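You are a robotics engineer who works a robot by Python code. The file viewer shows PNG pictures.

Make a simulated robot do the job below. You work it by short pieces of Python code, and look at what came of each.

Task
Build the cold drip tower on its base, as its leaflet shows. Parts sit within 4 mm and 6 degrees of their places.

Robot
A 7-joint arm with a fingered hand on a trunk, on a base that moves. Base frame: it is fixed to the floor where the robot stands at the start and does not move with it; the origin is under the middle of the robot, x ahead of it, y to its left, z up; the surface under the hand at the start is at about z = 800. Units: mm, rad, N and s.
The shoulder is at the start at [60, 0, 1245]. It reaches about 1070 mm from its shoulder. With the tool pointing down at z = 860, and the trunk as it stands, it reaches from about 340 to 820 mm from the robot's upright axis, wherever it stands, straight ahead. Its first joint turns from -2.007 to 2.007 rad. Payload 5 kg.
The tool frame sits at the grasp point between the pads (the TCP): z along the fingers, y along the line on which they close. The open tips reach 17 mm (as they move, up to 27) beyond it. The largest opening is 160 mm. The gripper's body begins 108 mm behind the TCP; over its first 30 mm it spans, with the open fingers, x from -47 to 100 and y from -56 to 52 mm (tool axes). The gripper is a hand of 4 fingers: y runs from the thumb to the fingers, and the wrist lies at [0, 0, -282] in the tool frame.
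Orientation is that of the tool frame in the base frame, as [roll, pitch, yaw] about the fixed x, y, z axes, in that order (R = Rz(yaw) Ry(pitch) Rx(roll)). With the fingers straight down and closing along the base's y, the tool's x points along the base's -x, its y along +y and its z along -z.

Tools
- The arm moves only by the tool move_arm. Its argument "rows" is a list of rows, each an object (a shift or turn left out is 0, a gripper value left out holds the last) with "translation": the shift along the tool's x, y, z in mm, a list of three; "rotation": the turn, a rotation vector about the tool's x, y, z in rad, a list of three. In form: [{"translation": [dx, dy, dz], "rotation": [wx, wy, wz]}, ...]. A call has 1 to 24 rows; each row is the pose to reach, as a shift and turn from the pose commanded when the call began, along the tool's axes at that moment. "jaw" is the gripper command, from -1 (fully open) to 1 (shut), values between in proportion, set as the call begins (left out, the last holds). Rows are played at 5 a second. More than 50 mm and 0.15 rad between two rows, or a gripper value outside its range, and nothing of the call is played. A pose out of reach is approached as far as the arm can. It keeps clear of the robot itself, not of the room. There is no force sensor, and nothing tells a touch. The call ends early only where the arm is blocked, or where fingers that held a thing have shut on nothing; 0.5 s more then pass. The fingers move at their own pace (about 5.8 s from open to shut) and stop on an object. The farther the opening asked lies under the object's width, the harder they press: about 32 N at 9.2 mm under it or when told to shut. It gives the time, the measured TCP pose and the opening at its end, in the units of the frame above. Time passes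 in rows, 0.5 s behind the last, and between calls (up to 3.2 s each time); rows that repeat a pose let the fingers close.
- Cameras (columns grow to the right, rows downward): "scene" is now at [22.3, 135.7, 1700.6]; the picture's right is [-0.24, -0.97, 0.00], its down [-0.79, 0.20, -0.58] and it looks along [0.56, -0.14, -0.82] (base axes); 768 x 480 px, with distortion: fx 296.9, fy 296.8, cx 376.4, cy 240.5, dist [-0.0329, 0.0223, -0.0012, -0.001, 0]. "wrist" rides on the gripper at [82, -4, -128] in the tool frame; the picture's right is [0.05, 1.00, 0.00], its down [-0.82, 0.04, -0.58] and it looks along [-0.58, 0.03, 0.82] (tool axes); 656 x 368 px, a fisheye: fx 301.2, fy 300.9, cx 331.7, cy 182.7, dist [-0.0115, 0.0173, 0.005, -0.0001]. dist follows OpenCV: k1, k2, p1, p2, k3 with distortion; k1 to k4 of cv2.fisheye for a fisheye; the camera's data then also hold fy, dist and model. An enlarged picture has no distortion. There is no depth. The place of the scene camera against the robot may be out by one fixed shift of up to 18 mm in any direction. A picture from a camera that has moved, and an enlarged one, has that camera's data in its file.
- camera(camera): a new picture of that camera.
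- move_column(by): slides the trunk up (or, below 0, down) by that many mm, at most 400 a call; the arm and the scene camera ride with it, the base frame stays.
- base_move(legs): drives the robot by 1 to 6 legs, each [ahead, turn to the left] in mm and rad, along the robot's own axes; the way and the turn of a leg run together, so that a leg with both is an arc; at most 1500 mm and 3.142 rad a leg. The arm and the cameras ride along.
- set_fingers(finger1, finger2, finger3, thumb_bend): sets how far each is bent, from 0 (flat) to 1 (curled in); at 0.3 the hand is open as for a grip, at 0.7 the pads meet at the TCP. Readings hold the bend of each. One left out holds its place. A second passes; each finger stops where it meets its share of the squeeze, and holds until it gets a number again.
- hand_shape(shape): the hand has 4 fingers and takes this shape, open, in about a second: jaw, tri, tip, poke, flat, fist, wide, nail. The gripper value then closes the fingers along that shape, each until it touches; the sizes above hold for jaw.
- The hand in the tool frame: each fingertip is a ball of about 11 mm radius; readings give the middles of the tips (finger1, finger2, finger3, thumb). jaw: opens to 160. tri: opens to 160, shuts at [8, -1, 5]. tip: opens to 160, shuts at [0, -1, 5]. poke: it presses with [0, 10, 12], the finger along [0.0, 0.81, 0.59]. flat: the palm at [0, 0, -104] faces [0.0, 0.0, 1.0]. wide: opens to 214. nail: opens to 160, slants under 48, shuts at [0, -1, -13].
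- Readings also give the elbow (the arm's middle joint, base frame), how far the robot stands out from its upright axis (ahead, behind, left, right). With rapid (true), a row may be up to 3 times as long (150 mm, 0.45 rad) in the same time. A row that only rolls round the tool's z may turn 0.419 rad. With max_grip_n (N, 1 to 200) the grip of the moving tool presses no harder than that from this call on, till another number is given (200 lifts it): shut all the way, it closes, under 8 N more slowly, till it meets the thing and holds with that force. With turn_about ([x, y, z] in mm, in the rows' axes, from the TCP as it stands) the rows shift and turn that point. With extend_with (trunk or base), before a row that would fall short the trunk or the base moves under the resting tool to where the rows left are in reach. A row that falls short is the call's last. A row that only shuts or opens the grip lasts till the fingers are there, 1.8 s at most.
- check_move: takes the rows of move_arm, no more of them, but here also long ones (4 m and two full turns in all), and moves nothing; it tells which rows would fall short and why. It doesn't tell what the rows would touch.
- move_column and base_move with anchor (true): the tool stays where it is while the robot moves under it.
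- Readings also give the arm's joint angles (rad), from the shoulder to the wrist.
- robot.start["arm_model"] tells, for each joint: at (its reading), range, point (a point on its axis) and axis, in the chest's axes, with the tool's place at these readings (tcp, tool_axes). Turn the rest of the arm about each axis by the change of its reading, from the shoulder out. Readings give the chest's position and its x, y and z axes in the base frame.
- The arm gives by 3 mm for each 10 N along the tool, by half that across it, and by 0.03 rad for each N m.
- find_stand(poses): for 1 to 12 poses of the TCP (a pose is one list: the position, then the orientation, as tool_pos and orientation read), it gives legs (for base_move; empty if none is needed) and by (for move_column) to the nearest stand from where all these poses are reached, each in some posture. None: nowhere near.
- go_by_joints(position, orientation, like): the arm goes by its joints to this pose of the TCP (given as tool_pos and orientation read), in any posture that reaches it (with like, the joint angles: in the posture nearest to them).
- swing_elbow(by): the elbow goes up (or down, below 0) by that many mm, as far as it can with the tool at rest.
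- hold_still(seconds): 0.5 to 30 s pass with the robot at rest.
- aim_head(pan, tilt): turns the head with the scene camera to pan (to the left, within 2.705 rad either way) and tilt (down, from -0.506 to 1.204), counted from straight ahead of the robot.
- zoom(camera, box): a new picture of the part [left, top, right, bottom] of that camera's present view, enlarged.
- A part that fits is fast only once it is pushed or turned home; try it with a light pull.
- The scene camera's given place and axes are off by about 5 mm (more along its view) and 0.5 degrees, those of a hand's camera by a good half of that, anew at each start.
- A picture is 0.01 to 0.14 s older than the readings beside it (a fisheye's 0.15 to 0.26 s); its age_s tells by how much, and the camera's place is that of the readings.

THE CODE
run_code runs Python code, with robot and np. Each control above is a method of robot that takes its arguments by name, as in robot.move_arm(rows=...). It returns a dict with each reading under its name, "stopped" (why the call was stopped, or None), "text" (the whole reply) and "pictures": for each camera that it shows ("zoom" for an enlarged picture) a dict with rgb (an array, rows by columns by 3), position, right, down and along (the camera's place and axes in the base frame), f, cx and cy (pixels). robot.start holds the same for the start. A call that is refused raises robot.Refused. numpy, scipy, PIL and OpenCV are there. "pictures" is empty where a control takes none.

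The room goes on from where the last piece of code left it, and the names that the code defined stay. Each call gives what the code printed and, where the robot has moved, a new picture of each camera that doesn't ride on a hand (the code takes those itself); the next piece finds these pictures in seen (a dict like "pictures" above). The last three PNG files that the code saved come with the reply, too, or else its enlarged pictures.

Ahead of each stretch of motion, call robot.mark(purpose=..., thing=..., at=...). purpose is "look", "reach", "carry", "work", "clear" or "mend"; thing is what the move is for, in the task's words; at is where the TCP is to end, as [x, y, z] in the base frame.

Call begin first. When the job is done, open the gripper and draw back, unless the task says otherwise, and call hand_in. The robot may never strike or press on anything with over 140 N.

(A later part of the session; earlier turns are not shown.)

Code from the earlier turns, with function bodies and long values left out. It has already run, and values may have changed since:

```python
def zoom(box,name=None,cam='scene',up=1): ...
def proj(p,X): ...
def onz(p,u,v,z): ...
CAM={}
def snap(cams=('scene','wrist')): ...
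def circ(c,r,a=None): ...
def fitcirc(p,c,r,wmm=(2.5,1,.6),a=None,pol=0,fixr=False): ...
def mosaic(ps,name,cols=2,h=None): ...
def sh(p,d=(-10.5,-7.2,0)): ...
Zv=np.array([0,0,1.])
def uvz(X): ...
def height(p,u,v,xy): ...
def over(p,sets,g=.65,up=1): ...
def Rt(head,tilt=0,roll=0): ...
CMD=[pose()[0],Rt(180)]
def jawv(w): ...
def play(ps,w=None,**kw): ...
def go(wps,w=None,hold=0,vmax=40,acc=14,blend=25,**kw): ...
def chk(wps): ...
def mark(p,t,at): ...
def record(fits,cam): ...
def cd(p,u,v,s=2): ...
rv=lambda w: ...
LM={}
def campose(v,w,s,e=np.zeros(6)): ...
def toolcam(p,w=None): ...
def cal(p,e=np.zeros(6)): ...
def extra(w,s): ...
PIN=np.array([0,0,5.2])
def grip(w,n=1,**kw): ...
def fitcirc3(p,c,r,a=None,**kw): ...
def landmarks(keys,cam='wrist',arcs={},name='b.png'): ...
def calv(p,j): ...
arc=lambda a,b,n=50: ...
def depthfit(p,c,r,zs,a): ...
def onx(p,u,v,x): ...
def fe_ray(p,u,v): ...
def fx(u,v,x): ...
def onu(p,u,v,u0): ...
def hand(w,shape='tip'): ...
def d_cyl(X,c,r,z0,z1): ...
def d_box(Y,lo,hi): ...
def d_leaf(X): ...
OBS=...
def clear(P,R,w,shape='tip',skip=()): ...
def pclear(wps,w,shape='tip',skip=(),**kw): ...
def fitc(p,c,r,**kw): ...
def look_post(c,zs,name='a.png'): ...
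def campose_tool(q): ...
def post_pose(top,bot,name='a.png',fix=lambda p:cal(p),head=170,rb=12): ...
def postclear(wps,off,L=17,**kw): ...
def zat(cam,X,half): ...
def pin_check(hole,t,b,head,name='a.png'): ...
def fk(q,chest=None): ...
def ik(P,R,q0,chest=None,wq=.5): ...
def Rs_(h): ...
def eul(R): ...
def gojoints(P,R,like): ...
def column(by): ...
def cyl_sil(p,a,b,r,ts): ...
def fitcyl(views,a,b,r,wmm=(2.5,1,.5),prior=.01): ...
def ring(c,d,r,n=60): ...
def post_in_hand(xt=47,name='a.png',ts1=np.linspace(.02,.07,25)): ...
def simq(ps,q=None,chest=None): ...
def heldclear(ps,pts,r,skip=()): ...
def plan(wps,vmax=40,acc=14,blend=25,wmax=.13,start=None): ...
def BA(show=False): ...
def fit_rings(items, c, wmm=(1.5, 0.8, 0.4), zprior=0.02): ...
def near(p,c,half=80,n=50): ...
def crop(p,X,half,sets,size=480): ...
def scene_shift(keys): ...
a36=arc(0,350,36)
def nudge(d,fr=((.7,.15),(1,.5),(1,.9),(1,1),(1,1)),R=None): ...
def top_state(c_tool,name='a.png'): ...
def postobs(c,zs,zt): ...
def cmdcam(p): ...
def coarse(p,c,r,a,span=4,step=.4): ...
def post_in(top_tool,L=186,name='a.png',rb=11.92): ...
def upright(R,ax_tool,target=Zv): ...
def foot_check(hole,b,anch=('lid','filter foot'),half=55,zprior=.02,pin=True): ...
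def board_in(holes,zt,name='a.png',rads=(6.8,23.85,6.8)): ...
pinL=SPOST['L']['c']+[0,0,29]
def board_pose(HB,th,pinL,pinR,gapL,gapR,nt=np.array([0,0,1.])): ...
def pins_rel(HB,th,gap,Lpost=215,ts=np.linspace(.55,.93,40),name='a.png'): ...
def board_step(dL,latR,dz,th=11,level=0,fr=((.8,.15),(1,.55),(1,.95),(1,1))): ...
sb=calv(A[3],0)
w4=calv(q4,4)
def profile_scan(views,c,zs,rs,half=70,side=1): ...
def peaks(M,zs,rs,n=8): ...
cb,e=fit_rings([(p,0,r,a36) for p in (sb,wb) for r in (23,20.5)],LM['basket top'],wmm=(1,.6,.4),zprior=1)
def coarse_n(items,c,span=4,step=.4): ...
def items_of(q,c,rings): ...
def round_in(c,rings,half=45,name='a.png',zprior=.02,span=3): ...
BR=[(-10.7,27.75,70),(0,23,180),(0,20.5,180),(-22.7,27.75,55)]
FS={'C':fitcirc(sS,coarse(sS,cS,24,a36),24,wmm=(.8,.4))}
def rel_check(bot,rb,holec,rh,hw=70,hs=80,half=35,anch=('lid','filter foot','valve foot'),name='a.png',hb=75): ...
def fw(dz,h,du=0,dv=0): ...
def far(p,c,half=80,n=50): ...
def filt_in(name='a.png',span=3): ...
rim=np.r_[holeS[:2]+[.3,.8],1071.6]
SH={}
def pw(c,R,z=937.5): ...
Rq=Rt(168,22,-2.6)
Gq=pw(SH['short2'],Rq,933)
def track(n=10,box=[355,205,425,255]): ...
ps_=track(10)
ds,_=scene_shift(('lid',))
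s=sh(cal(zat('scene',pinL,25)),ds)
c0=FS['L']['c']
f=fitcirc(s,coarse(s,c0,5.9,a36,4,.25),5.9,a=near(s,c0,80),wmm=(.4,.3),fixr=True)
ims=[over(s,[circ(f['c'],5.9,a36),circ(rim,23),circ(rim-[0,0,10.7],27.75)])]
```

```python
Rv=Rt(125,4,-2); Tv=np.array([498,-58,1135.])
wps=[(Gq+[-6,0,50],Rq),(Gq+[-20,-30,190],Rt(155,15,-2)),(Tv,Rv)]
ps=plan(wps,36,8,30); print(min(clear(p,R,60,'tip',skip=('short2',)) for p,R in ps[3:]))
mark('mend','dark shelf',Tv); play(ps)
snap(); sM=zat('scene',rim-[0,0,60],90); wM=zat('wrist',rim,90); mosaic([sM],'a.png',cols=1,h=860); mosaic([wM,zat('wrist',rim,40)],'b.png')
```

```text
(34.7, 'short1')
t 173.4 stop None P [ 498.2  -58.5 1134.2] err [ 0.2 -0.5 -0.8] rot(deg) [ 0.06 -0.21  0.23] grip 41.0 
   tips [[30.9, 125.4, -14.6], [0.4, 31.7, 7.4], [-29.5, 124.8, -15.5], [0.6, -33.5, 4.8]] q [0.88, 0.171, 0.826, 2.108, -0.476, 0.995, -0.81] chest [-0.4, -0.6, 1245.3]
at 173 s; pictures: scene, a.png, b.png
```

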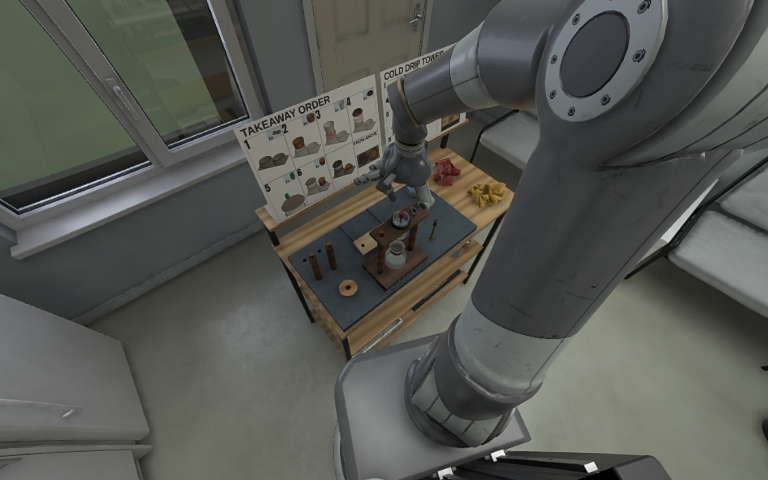

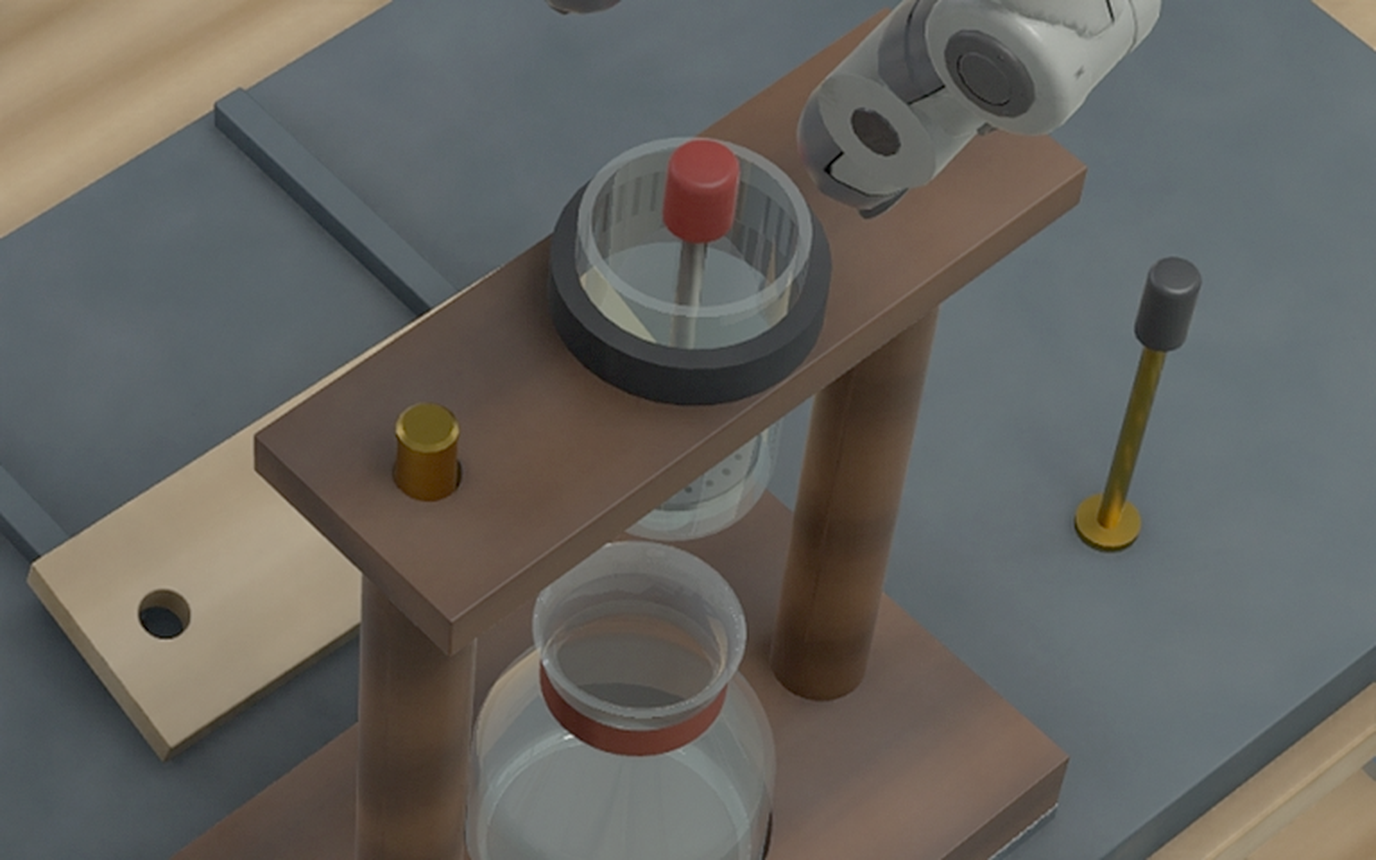

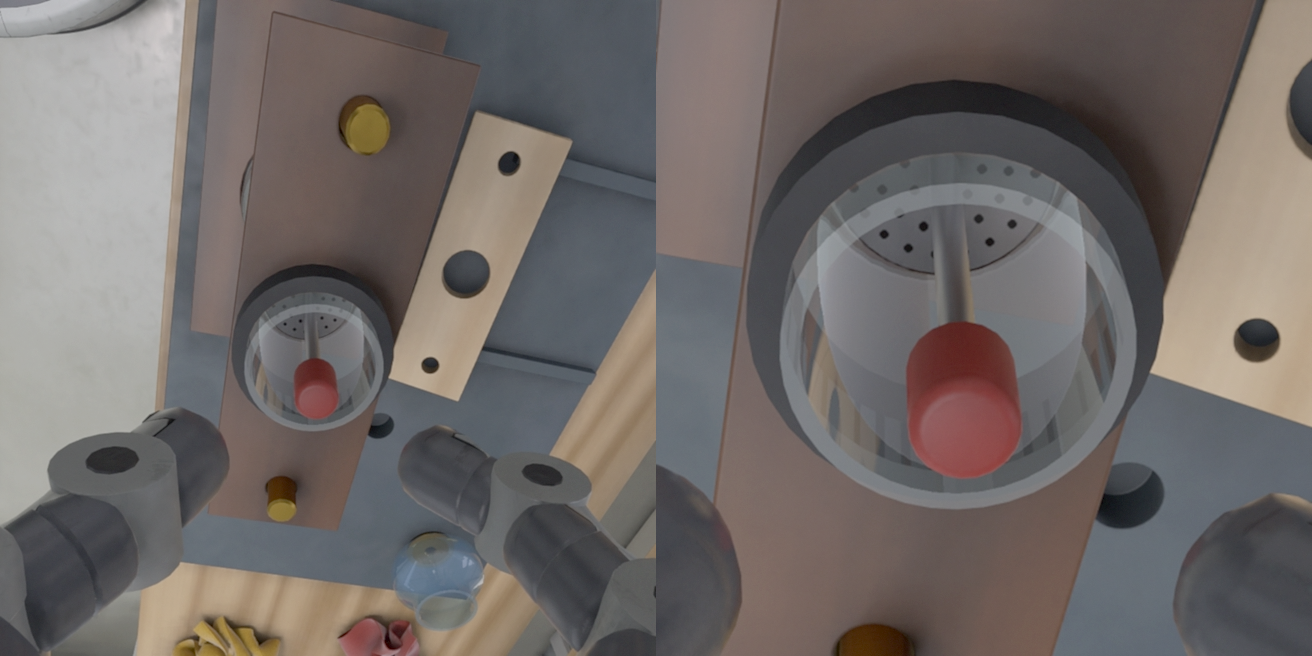

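```python
def pin_fit(p,c,span=6):
    c=np.array(c,float); its=[(p,0,4.9,a36),(p,-1,5.9,near(p,c,80))]; c=coarse_n(its,c,span,.3); c,e=fit_rings(its,c,wmm=(.5,.3),zprior=3); return c
pinL0=np.r_[LM['baseL'][:2],1065.]; pinR0=np.r_[LM['baseR'][:2],1065.]; rim0=np.r_[LM['baseC'][:2],1071.6]
def tower_state(name='a.png',span=16):
    snap(); ims=[]; out={}
    for k,c in (('L',pinL0),('R',pinR0)):
        p=cal(zat('wrist',c,30)); out[k]=x=pin_fit(p,c,span); print(k,'wrist',x-c,'uv',uvz(x-c)[:2]); ims.append(crop(p,c,24,[circ(x,4.9,a36),circ(c,4.9,a36)],400))
    p=cal(zat('wrist',rim0,45)); s=sh(cal(zat('scene',rim0,40)),scene_shift(('lid','valve foot'))[0])
    for nm,q in (('wrist',p),('scene',s)):
        its=items_of(q,rim0,BR); x,e=fit_rings(its,coarse_n(its,rim0,span*.8,.5),wmm=(1,.5,.3),zprior=3); out[nm]=x; print('basket',nm,x-rim0,uvz(x-rim0)[:2]); ims.append(crop(q,rim0,42,[circ(x,23,a36),circ(rim0,23,a36),circ(x+[0,0,12],7,a36)],400))
    mosaic(ims,name,cols=4); return out
TS=tower_state()
s=sh(cal(zat('scene',LM['baseC'],80)),scene_shift(('lid','valve foot'))[0])
mosaic([over(s,[[LM[k] for k in ('b fL','base c near R','base c near L','base c far R')],circ(LM['baseL'],12),circ(LM['baseR'],12)],up=2)],'b.png',cols=1)
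```

```text
L wrist [-5.77 -1.4   0.  ] uv [-5.81  1.19]
R wrist [-0.09 -0.34  0.  ] uv [-0.23 -0.27]
basket wrist [-1.58 -2.32 -0.01] [-2.42 -1.43]
basket scene [-2.39 -2.33 -0.01] [-3.16 -1.09]
at 173 s; pictures: a.png, b.png
```

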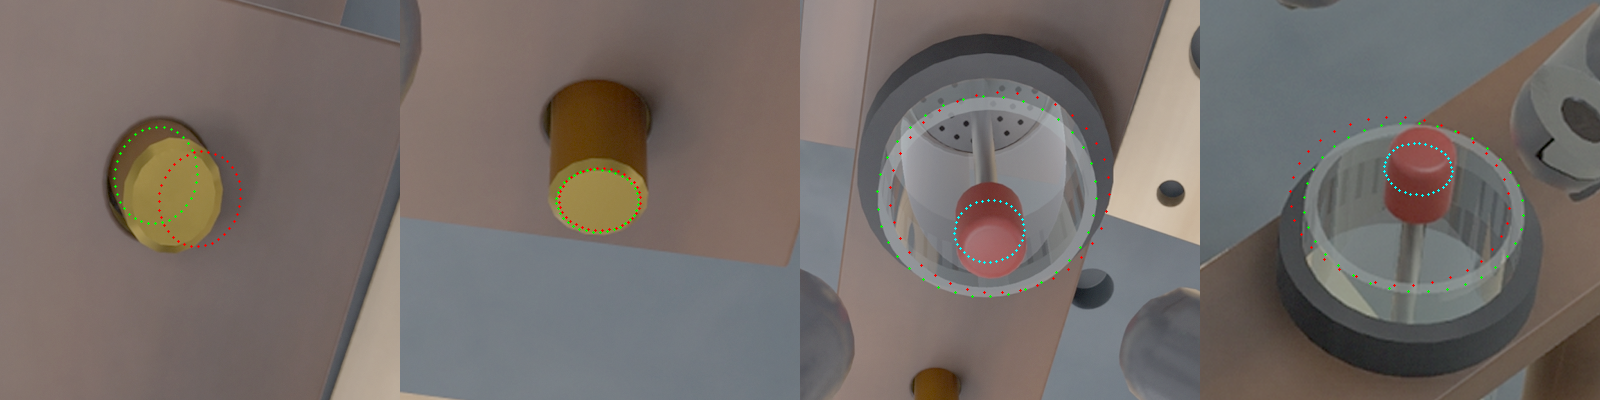

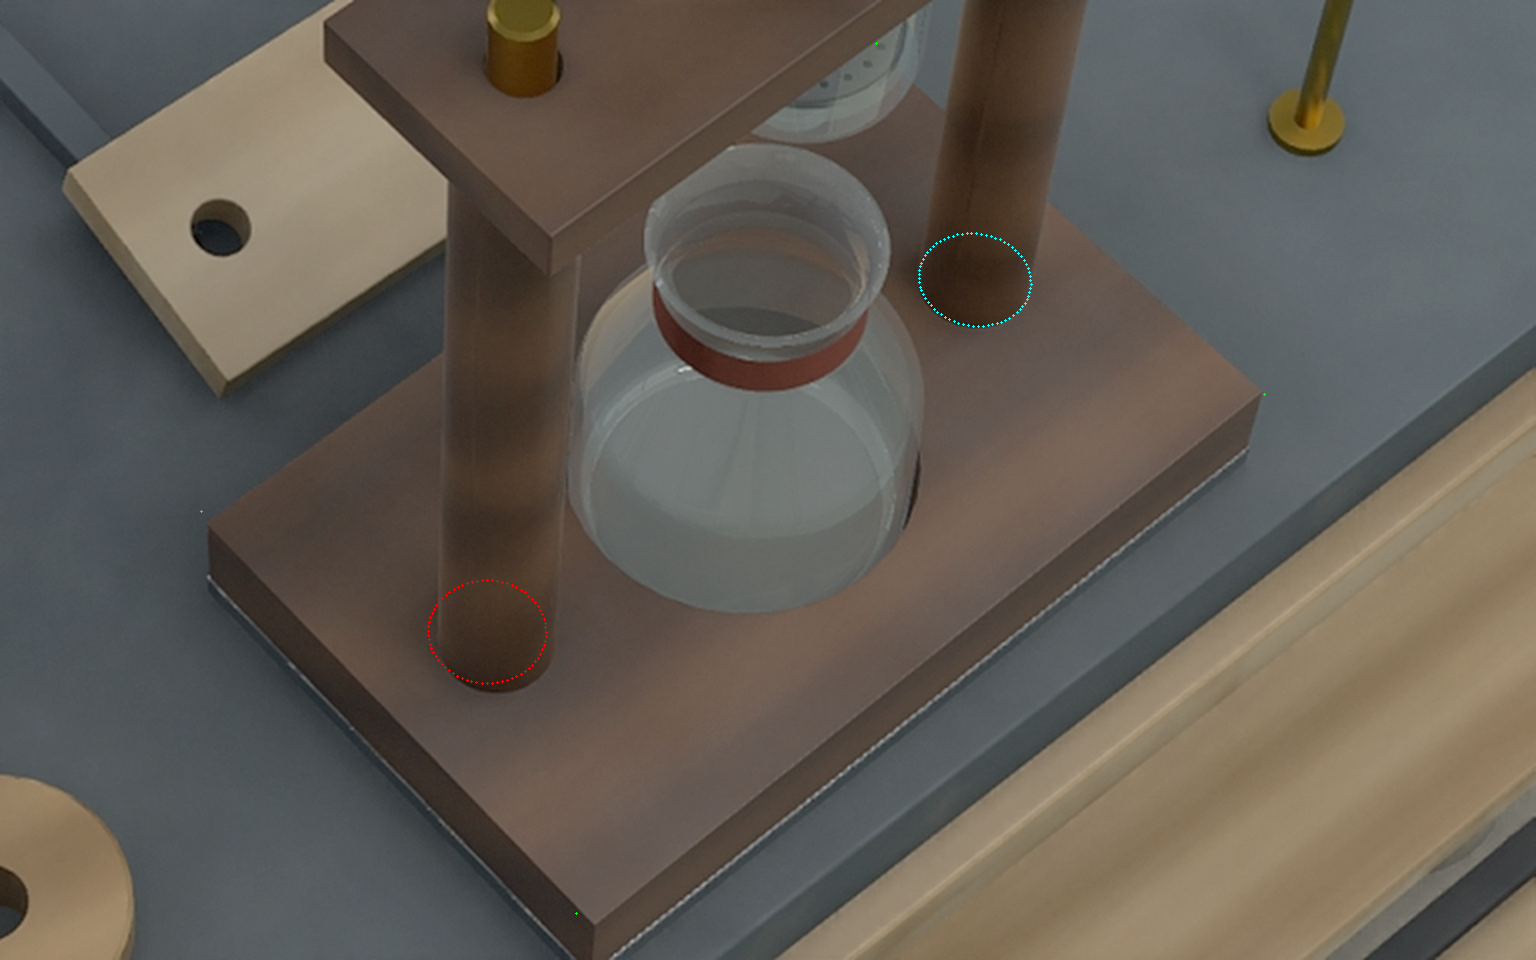

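```python
cbt=np.array([661.5,-160.2,901.5])
print('floor hole (scene start)',height(sb,*proj(sb,onz(sb,1270-768,228,826))[0],cb[:2])-cb)
for p,nm in ((sb,'scene'),(w4,'w4')):
    for r in (5.2,): print(nm,r,depthfit(p,cb,r,np.arange(820,834,.25),a36)[0]-cb[2])
print('inner floor edge',depthfit(w4,cb,20.5,np.arange(820,836,.25),far(w4,cb,60))[0]-cb[2],depthfit(sb,cb,20.5,np.arange(820,836,.25),far(sb,cb,40))[0]-cb[2])
p=cal(zat('wrist',rim0,45)); s=sh(cal(zat('scene',rim0-[0,0,20],45)),scene_shift(('lid','valve foot'))[0]); p=sh(p,TS['scene']-TS['wrist']); bc=TS['scene']
k0=bc+[0,0,16]; its=[(q_,dz,r,fn(q_,k0,75)) for q_ in (p,s) for dz,r,fn in ((-1,6.6,far),(-16.2,6.9,near))]
k1,e=fit_rings(its,coarse_n(its,k0,2,.25),wmm=(1.2,.6,.3)); print('knob top - basket rim',k1-bc,e)
d0=k1-[0,0,86.8]; its=[(p,0,18.7,far(p,d0,40)),(s,-2.3,18.7,near(s,d0,35)+.35)]; d1,e=fit_rings(its,d0,wmm=(1.5,.8,.4),zprior=1); print('disc - rim',d1-bc)
mosaic([over(q_,[circ(k1-[0,0,1],6.6,a36),circ(k1-[0,0,16.2],6.9,a36),circ(d1,18.7),circ(bc-[0,0,74],20.5)]) for q_ in (p,s)]+[crop(w4,cb-[0,0,74],35,[circ(cb-[0,0,74],20.5,a36),circ(cb-[0,0,74],5.2,a36)]),crop(sb,cb-[0,0,74],35,[circ(cb-[0,0,74],20.5,a36),circ(cb-[0,0,74],5.2,a36)])],'a.png')
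```

```text
floor hole (scene start) [-23.92 -43.44 -19.96]
scene 5.2 -75.41291350474455
w4 5.2 -75.66291350474455
inner floor edge -72.66291350474455 -78.66291350474455
knob top - basket rim [ 0.78 -0.77 17.83] 0.04188111405660364
disc - rim [  1.94  -0.96 -70.69]
at 173 s; pictures: a.png
```

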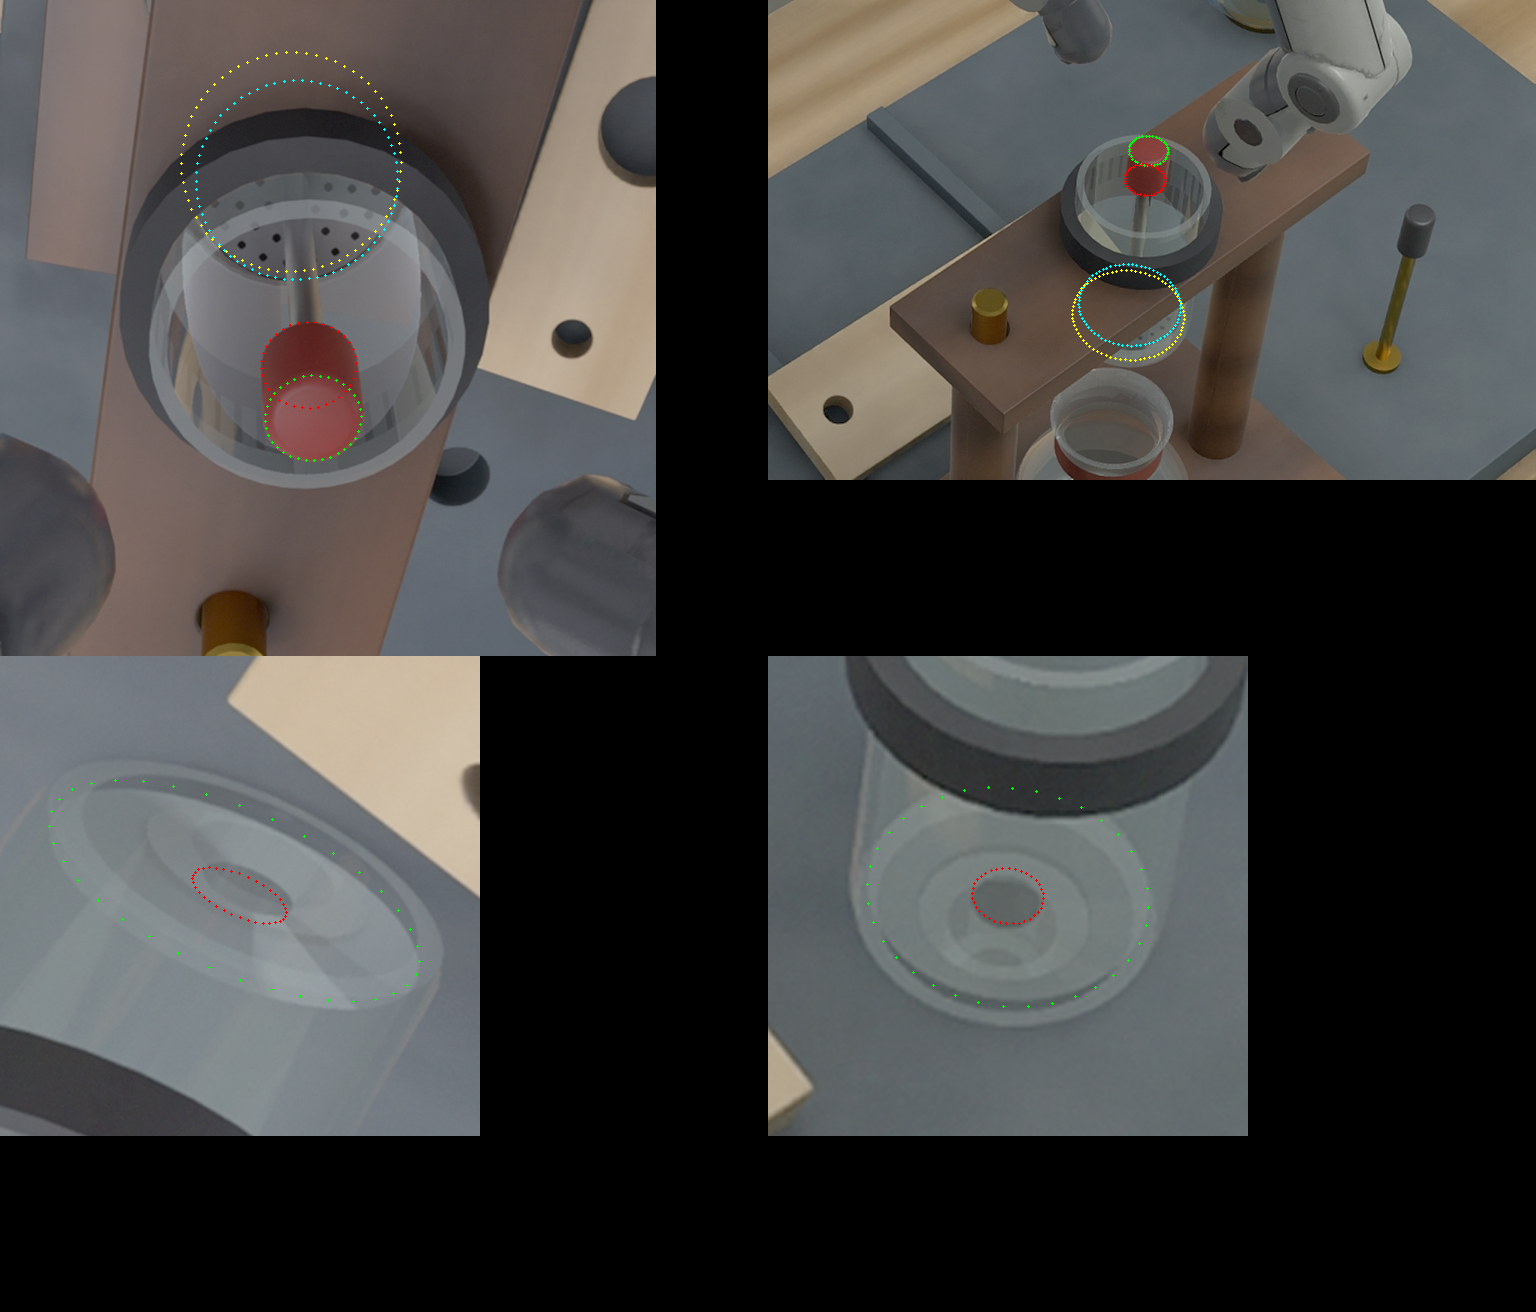

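```python
p=cal(zat('wrist',pinL0,30)); pinL=pin_fit(p,pinL0+[-3,-1.3,0],1.5); pinR=TS['R']; print(pinL-pinL0,pinR-pinR0,np.linalg.norm(pinL-pinR))
OBS['postL']=postobs(pinL,1038,1066)
Gq2=Gq+[-.9,.3,0]
wps=[(Gq+[-20,-30,185],Rt(155,15,-2)),(Gq2+[-6,0,50],Rq),(Gq2,Rq)]
ps=plan(wps,36,8,30); print(min(clear(p,R,42,'tip',skip=('short2',)) for p,R in ps))
mark('reach','short post',Gq2); play(ps)
def post_in(top_tool,L=186,name='a.png',rb=11.92):
    snap(); P,R=CMD; top=P+R@np.array(top_tool); q=cmdcam(zat('wrist',top,32))
    f=fitcirc3(q,coarse(q,top,11.92,a36),11.92,wmm=(.8,.5,.3)); b=f['c3']-[0,0,L]; qb=cmdcam(zat('wrist',b,28)); a=near(qb,b,80)
    g=fitcirc(qb,coarse(qb,b,rb,a,span=5),rb,a=a,wmm=(1,.5),fixr=True)
    print('in hand top',(f['c3']-P)@R,'dir',f['d']/f['d'][2]*140,'foot',(g['c']-P)@R,'top-foot',f['c3']-g['c'],'pinch off',f['c3']-P-R@PIN,'at given z',f['c']-P-R@PIN)
    mosaic([over(q,[circ(f['c'],f['r'])]),over(qb,[circ(g['c'],g['r'])])],name); return (f['c3']-P)@R,(g['c']-P)@R
tt,bt=post_in((SH['short2']-CMD[0])@Rq,L=126,rb=12)
```

```text
[-2.78 -1.79  0.01] [-0.09 -0.34  0.  ] 136.47800005330737
(14.3, 'short1')
t 177.3 stop None P [510.4 200.8 937. ] err [-1.65 -0.87 -0.82] rot(deg) [ 0.16  0.05 -0.33] grip 41.0 
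   tips [[30.9, 125.4, -14.6], [0.4, 31.7, 7.4], [-29.5, 124.8, -15.5], [0.6, -33.5, 4.8]] q [-0.042, 0.628, 0.56, 2.25, -1.763, 0.599, 0.476] chest [-0.4, -0.4, 1245.6]
in hand top [ -6.43   0.51 -10.18] dir [  0.98   3.9  140.  ] foot [ 39.36  -4.85 107.09] top-foot [ -1.52  -0.04 126.  ] pinch off [ 0.15 -0.28 16.68] at given z [ 0.24 -0.29 16.63]
at 177 s; pictures: scene, a.png
```

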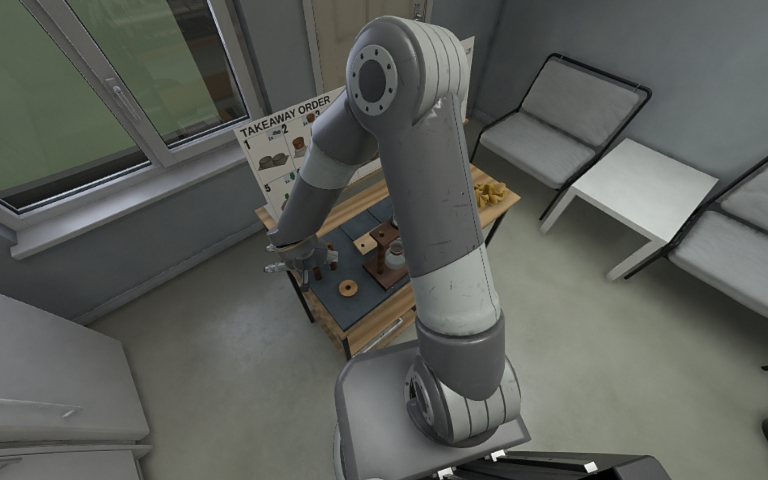

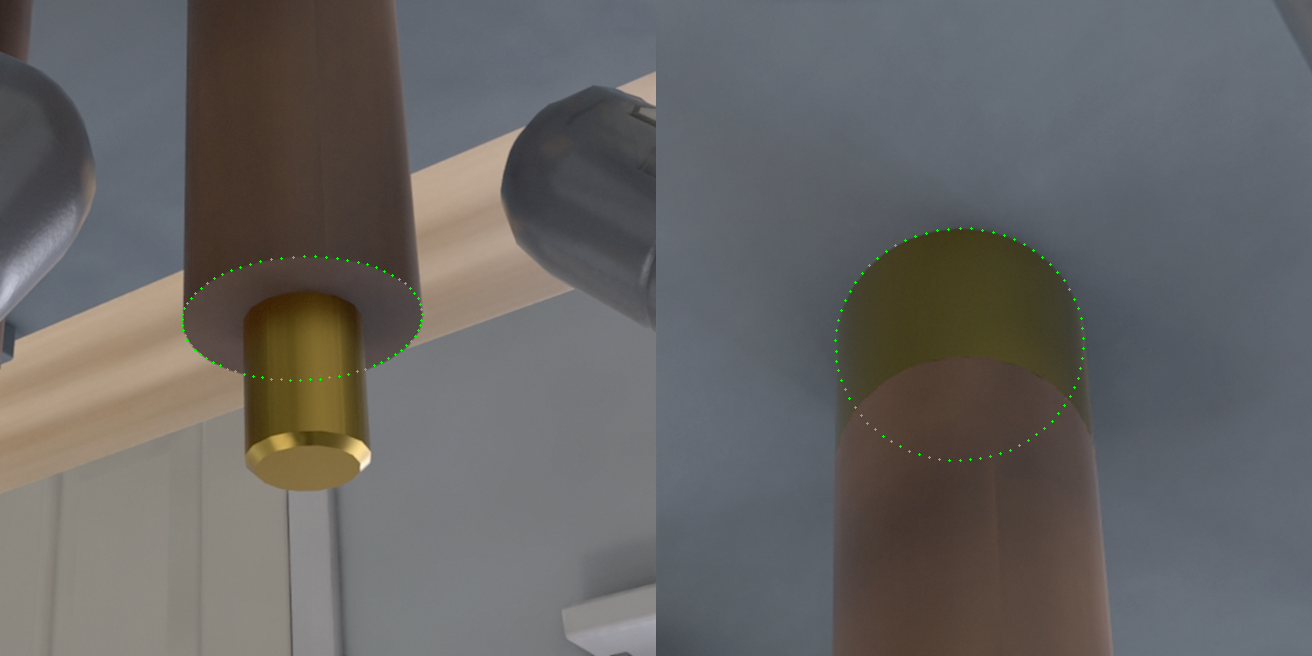

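```python
import inspect
mark('reach','short post',CMD[0])
r=grip(13,n=2,max_grip_n=18); print(r['text'])
tt,bt=post_in(tt,L=126,rb=12,name='a.png')
snap(); from PIL import Image
Image.fromarray(CAM['wrist']['rgb']).save('b.png')
```

```text
t 178.6 stop None P [510.3 200.9 936.6] err [-1.75 -0.77 -1.22] rot(deg) [ 0.16  0.05 -0.33] grip 21.6 
   tips [[30.4, 108.3, -1.7], [0.0, 18.9, 5.2], [-29.4, 107.8, -1.8], [-0.3, -22.2, 3.6]] q [-0.042, 0.63, 0.56, 2.248, -1.765, 0.6, 0.476] chest [-0.4, -0.4, 1245.6]
clock: 178.6
tool_pos: [510.3, 200.9, 936.6]
orientation: [3.09, 0.382, 2.907]
grip_width: 21.6
shape: tip
bend: [0.16, 0.66, 0.16, 0.65]
fingertips: [[30.4, 108.3, -1.7], [0.0, 18.9, 5.2], [-29.4, 107.8, -1.8], [-0.3, -22.2, 3.6]]
joint angles: [-0.042, 0.63, 0.56, 2.248, -1.765, 0.6, 0.476]
elbow: [313.7, 30.0, 1538.3]
joints allow a turn about the tool's z of: [3.491, -3.491]
trunk travel left (down, up): [-854.0, 136.0]
robot x, y, heading: [2.9, -1.6, -0.007]
stands out: [575.0, 302.0, 345.0, 345.0]
chest position: [-0.4, -0.4, 1245.6]
chest axes: [[1.0, 0.0, -0.0001], [0.0, 1.0, -0.0001], [0.0001, 0.0001, 1.0]]
head pan, tilt: [-0.248, 0.956]
in hand top [ -6.59   0.61 -10.84] dir [  1.07   4.4  140.  ] foot [ 39.74  -5.35 106.19] top-foot [ -0.81   0.43 126.  ] pinch off [ 0.06 -0.19 17.35] at given z [ 1.18 -0.35 16.68]
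at 179 s; pictures: scene, a.png, b.png
```

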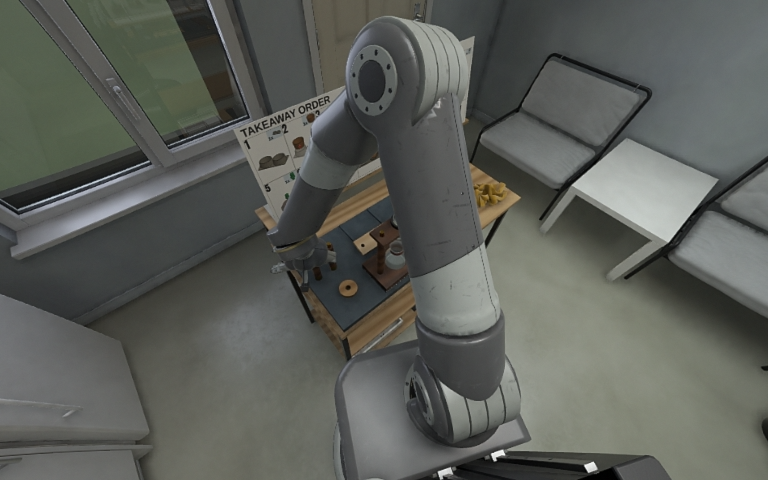

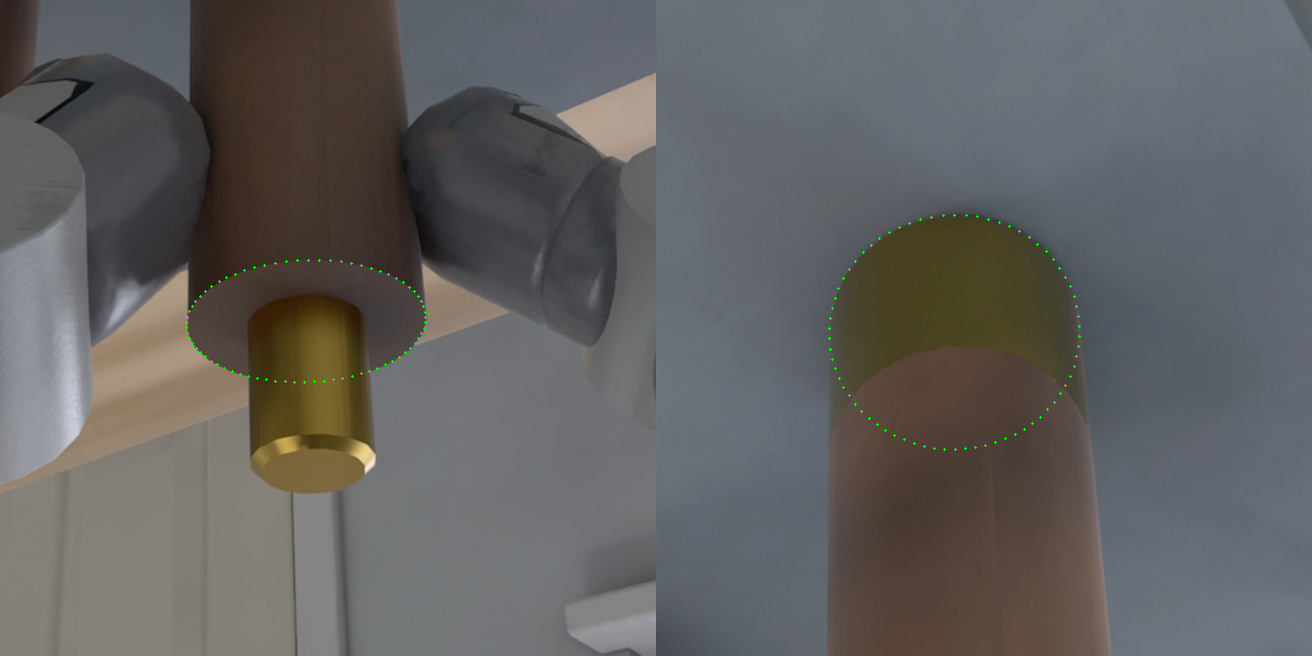

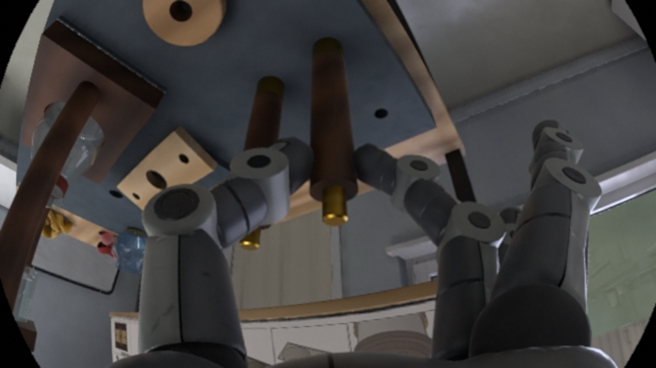

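```python
print(OBS.keys()); OBS.pop('short2',None)
P0,R0=CMD[0].copy(),CMD[1].copy()
axT=R0.T@Zv   # upright axis in the tool frame
LS=125.0
btv=tt-axT*LS; print('foot by upright',btv,'fit',bt)
def Rz_(d): return rv(np.array([0,0,np.radians(d)]))
R2=Rz_(210-168)@R0
bt_=(btv+bt)/2
Pend=pinR+[0,0,12]-R2@bt_
print(Pend)
wps=[(P0+[0,0,60],R0),(P0+[0,0,190],Rz_(5)@R0),(np.array([515,110,Pend[2]+32]),Rz_(14)@R0),(Pend+[0,0,32],R2),(Pend,R2)]
ps=plan(wps,vmax=42,acc=10,blend=35); print(len(ps))
print(chk(wps))
pts=np.array([tt+(bt_-tt)*s for s in np.linspace(0,1,8)])
print(heldclear(ps,pts,12,('foam',))); print(pclear(wps,22,'tip',()))
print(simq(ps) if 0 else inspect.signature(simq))
```

```text
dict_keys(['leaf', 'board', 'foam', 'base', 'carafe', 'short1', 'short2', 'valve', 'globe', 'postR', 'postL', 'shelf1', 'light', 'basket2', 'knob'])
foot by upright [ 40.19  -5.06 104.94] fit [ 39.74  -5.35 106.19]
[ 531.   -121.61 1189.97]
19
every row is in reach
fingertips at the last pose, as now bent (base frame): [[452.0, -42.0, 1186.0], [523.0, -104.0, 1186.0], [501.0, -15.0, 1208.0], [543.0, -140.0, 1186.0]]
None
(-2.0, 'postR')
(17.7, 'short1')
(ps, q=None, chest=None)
at 179 s; pictures: scene
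```

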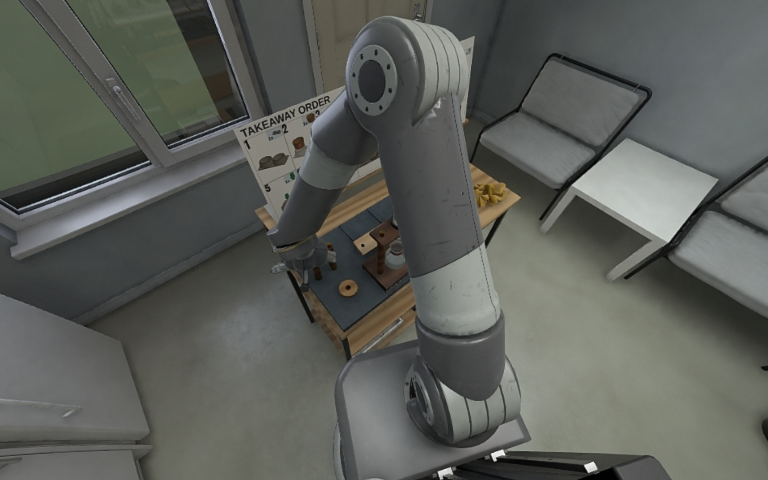

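```python
print(heldclear(ps,pts,12,('foam','postR')))
mark('carry','short post',Pend-[0,0,28])
r=play(ps)
snap(); P,R=CMD
foot=P+R@bt_
w=cmdcam(zat('wrist',(foot+pinR)/2,40)); s=cal(zat('scene',(foot+pinR)/2,40))
mosaic([crop(p,(foot+pinR)/2,38,[circ(foot,12),circ(pinR,4.9),circ(pinR-[0,0,16],5.9)],640) for p in (w,s)],'a.png')
Image.fromarray(CAM['wrist']['rgb']).save('b.png')
```

```text
(15.7, 'knob')
t 183.0 stop None P [ 530.2 -121.4 1190.3] err [-0.8   0.21  0.33] rot(deg) [ 0.02  0.04 -0.2 ] grip 21.6 
   tips [[30.1, 94.4, 5.1], [0.0, 18.9, 5.2], [-29.9, 94.6, 4.4], [-0.3, -22.2, 3.6]] q [0.962, 0.099, 0.543, 2.047, 0.115, 0.995, -3.004] chest [-0.4, -0.7, 1245.3]
at 183 s; pictures: scene, a.png, b.png
```

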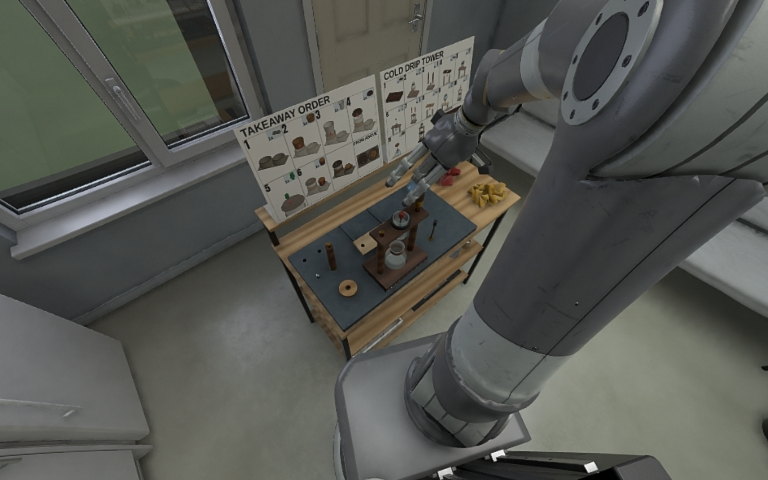

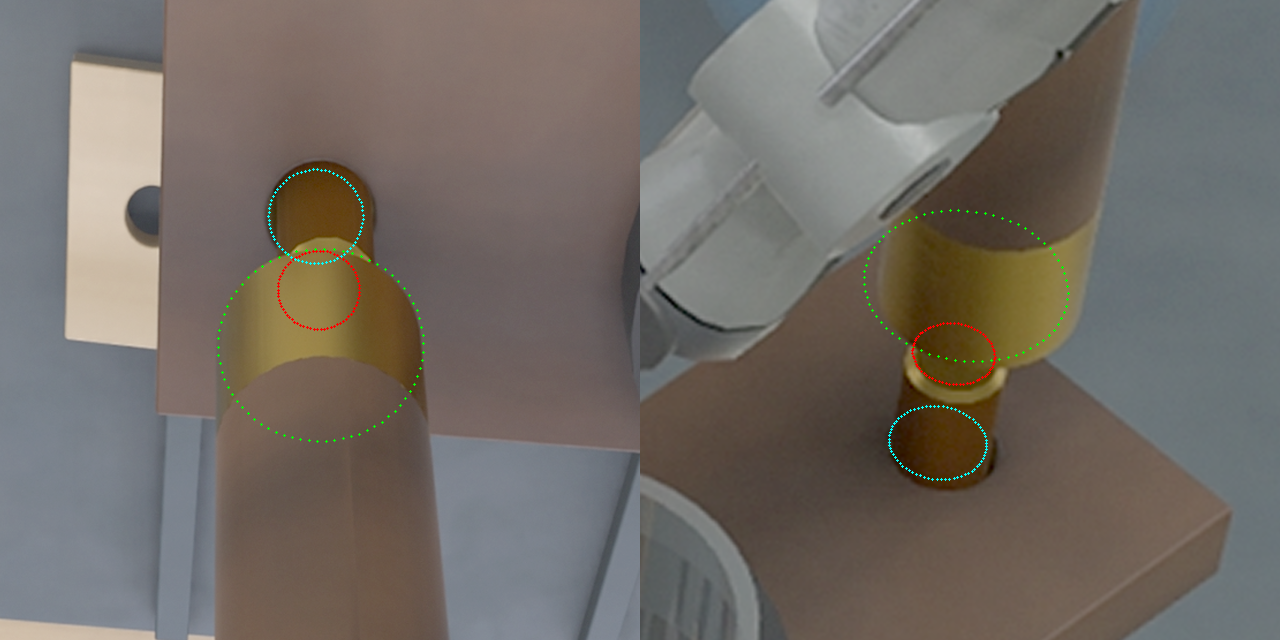

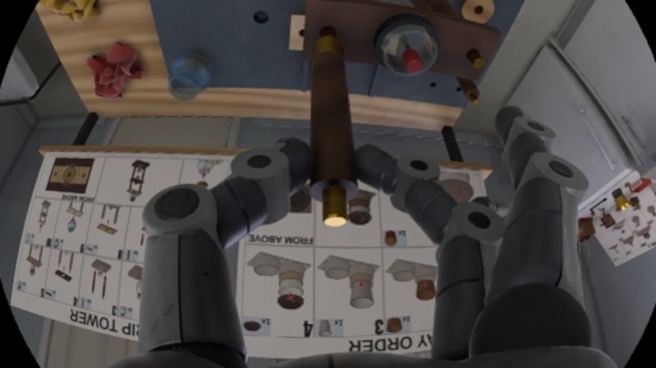

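```python
def sock_check(foot,pin,tt,name='a.png',sa=(-20,85),pin_ts=(.1,.6)):
    snap(); P,R=CMD; mid=(foot+pin)/2; ds,_=scene_shift(('lid','valve foot')); top=P+R@tt
    w=cmdcam(zat('wrist',mid,32)); s=sh(cal(zat('scene',mid,32)),ds); A=[];y=[];ims=[]; rad=[]
    for nm,p in (('wrist',w),('scene',s)):
        d=mid-p['position']; e=d[:2]/np.linalg.norm(d[:2]); lat=np.array([-e[1],e[0]]); k=np.linalg.norm(d[:2])/-d[2]
        hb=pin-[0,0,16.1]; a=near(p,hb,75); h=fitcirc(p,coarse(p,hb,6.6,a,3,.25),6.6,a=a,wmm=(.6,.3),fixr=True)['c']
        a=near(p,pin,45 if nm=='wrist' else 75); its=[(p,-1,5.9,a)]+([(p,0,4.9,a)] if nm=='scene' else []); t,_=fit_rings(its,coarse_n(its,h+[0,0,16.1],1.6,.2),wmm=(.5,.3),zprior=5)
        pa,pb,e1=fitcyl([(p,np.linspace(*pin_ts,14))],t-[0,0,16],t,5.9,wmm=(.6,.35),prior=.3); pm=pa+(pb-pa)*np.mean(pin_ts)
        a=near(p,foot,80) if nm=='wrist' else np.arctan2(-d[1],-d[0])+np.radians(np.linspace(-70,85,40))
        f=fitcirc(p,coarse(p,foot,12,a,3,.25),12,a=a,wmm=(.6,.3),fixr=True)['c']
        print(nm,'pin top',t-pin,'foot',f-foot,'| lateral: foot-pintop %.2f foot-pincyl %.2f foot-hole %.2f'%((f-t)[:2]@lat,(f-pm)[:2]@lat,(f-h)[:2]@lat),'radial foot-pintop %.2f foot-hole %.2f k %.2f'%((f-t)[:2]@e,(f-h)[:2]@e,k))
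        A+=[[*lat,0],[*(e*.7),k*.7]]; y+=[(f-(t+pm)/2)[:2]@lat,.7*(f-t)[:2]@e]
        ims.append(crop(p,mid,24,[circ(f,12),circ(t-[0,0,1],5.9,a36),circ(h,6.6,a36),cyl_sil(p,pa,pb,5.9,np.linspace(*pin_ts,6)).reshape(-1,3)],640))
    A=np.array(A); x=np.linalg.lstsq(np.r_[A,[[0,0,.15]]],np.r_[y,0],rcond=None)[0]; print('foot - pin',x,'res',A@x-y); mosaic(ims,name); return x
x=sock_check(foot,pinR,tt)
tt2,bt2=post_in(tt,L=125,rb=12,name='b.png')
```

```text
wrist pin top [-0.61  0.75  0.  ] foot [ 0.2  -0.24  0.  ] | lateral: foot-pintop -1.28 foot-pincyl -1.34 foot-hole -0.87 radial foot-pintop 0.12 foot-hole 0.41 k 0.61
scene pin top [-0.97  0.09  0.  ] foot [-1.44 -1.08  0.  ] | lateral: foot-pintop -1.26 foot-pincyl -1.44 foot-hole -0.87 radial foot-pintop 0.10 foot-hole 0.13 k 0.93
foot - pin [ 0.26 -1.31 -0.21] res [ 0.08 -0.54  0.29  0.36]
in hand top [ -6.52   0.65 -10.93] dir [  1.11   4.4  140.  ] foot [ 39.98  -5.5  104.93] top-foot [ -0.49   0.28 125.  ] pinch off [ 0.07 -0.12 17.41] at given z [ 0.16 -0.06 17.35]
at 183 s; pictures: a.png, b.png
```

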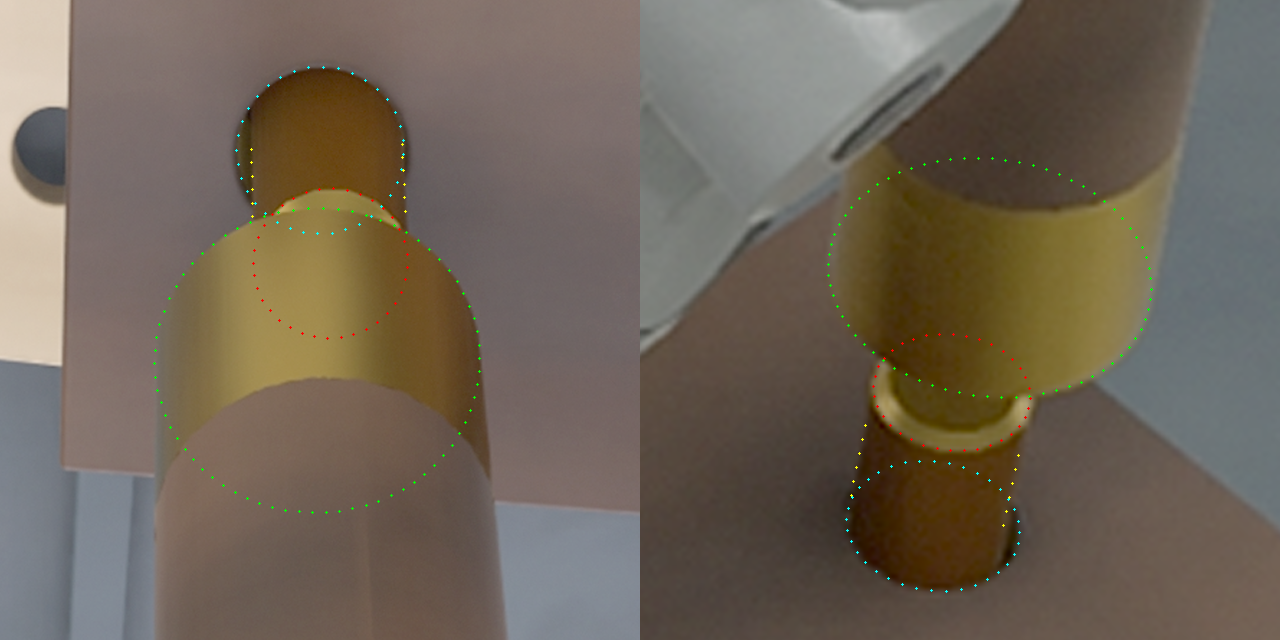

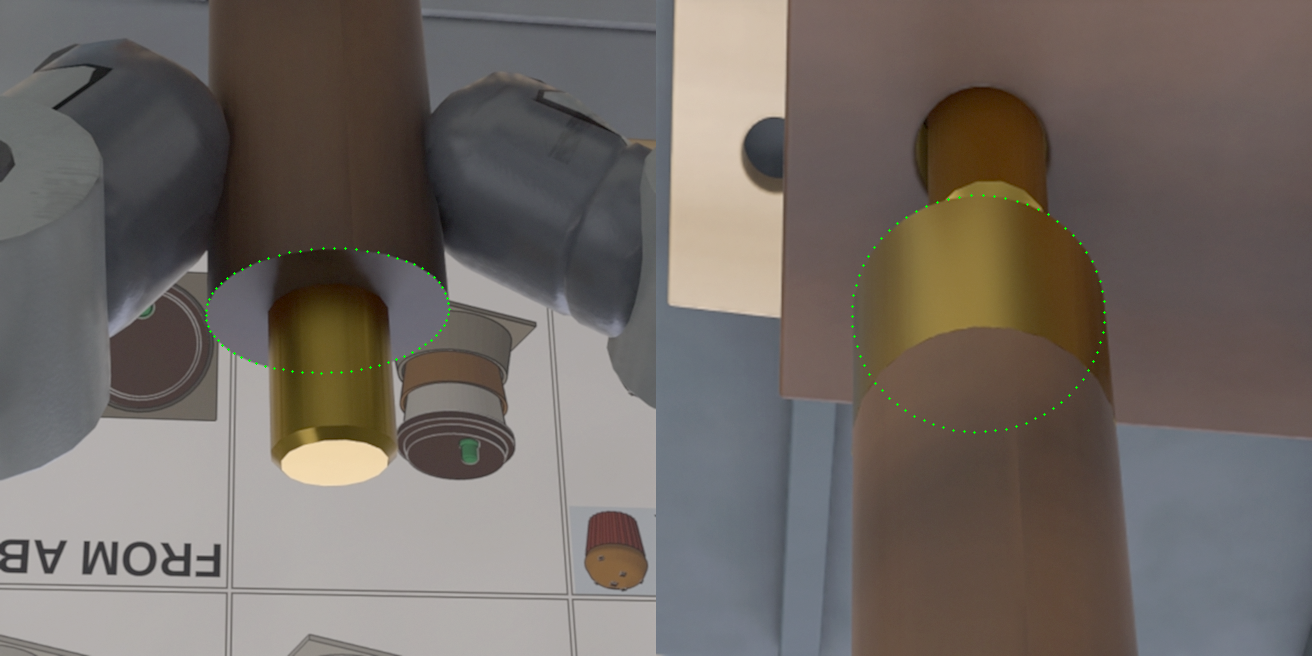

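```python
nudge([-.15,1.4,-9])
def sock2(foot,pin,name='a.png',pin_ts=(.08,.4)):
    snap(); P,R=CMD; mid=(foot+pin-[0,0,16])/2; ds,_=scene_shift(('lid','valve foot'))
    w=cmdcam(zat('wrist',mid,32)); s=sh(cal(zat('scene',mid,32)),ds); A=[];y=[];ims=[]
    for nm,p in (('wrist',w),('scene',s)):
        d=mid-p['position']; e=d[:2]/np.linalg.norm(d[:2]); lat=np.array([-e[1],e[0]]); k=np.linalg.norm(d[:2])/-d[2]
        hb=pin-[0,0,16.1]; a=near(p,hb,70); h=fitcirc(p,coarse(p,hb,6.6,a,3,.25),6.6,a=a,wmm=(.6,.3),fixr=True)['c']
        a=near(p,foot,80) if nm=='wrist' else np.arctan2(-d[1],-d[0])+np.radians(np.linspace(-70,85,40))
        f=fitcirc(p,coarse(p,foot,12,a,3,.25),12,a=a,wmm=(.6,.3),fixr=True)['c']
        print(nm,'hole',h-hb,'foot',f-foot,'| lateral foot-hole %.2f radial %.2f'%((f-h)[:2]@lat,(f-h)[:2]@e))
        A+=[[*lat,0],[*(e*.7),k*.7]]; y+=[(f-h)[:2]@lat,.7*(f-h)[:2]@e]
        ims.append(crop(p,mid,24,[circ(f,12),circ(h,6.6,a36)],640))
    A=np.array(A); x=np.linalg.lstsq(np.r_[A,[[0,0,.15]]],np.r_[y,0],rcond=None)[0]; print('foot - hole',x,'res',A@x-y); mosaic(ims,name); return x
bt_=bt2
x=sock2(CMD[0]+CMD[1]@bt_,pinR)
```

```text
t 184.1 stop None P [ 530.3 -118.4 1180.1] err [-0.55  1.81 -0.87] rot(deg) [ 0.02  0.04 -0.2 ] grip 21.6 
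   tips [[30.1, 94.4, 5.1], [0.0, 18.9, 5.2], [-29.9, 94.6, 4.4], [-0.3, -22.2, 3.6]] q [0.955, 0.112, 0.543, 2.059, 0.122, 0.963, -2.995] chest [-0.4, -0.5, 1245.3]
wrist hole [-0.56  0.42  0.  ] foot [-0.   -0.07  0.  ] | lateral foot-hole 0.22 radial 0.58
scene hole [-1.11 -0.21  0.  ] foot [-1.06  0.47  0.  ] | lateral foot-hole 1.42 radial -0.89
foot - hole [ 1.07  1.03 -1.44] res [ 0.04  0.01 -0.02  0.05]
at 184 s; pictures: scene, a.png
```

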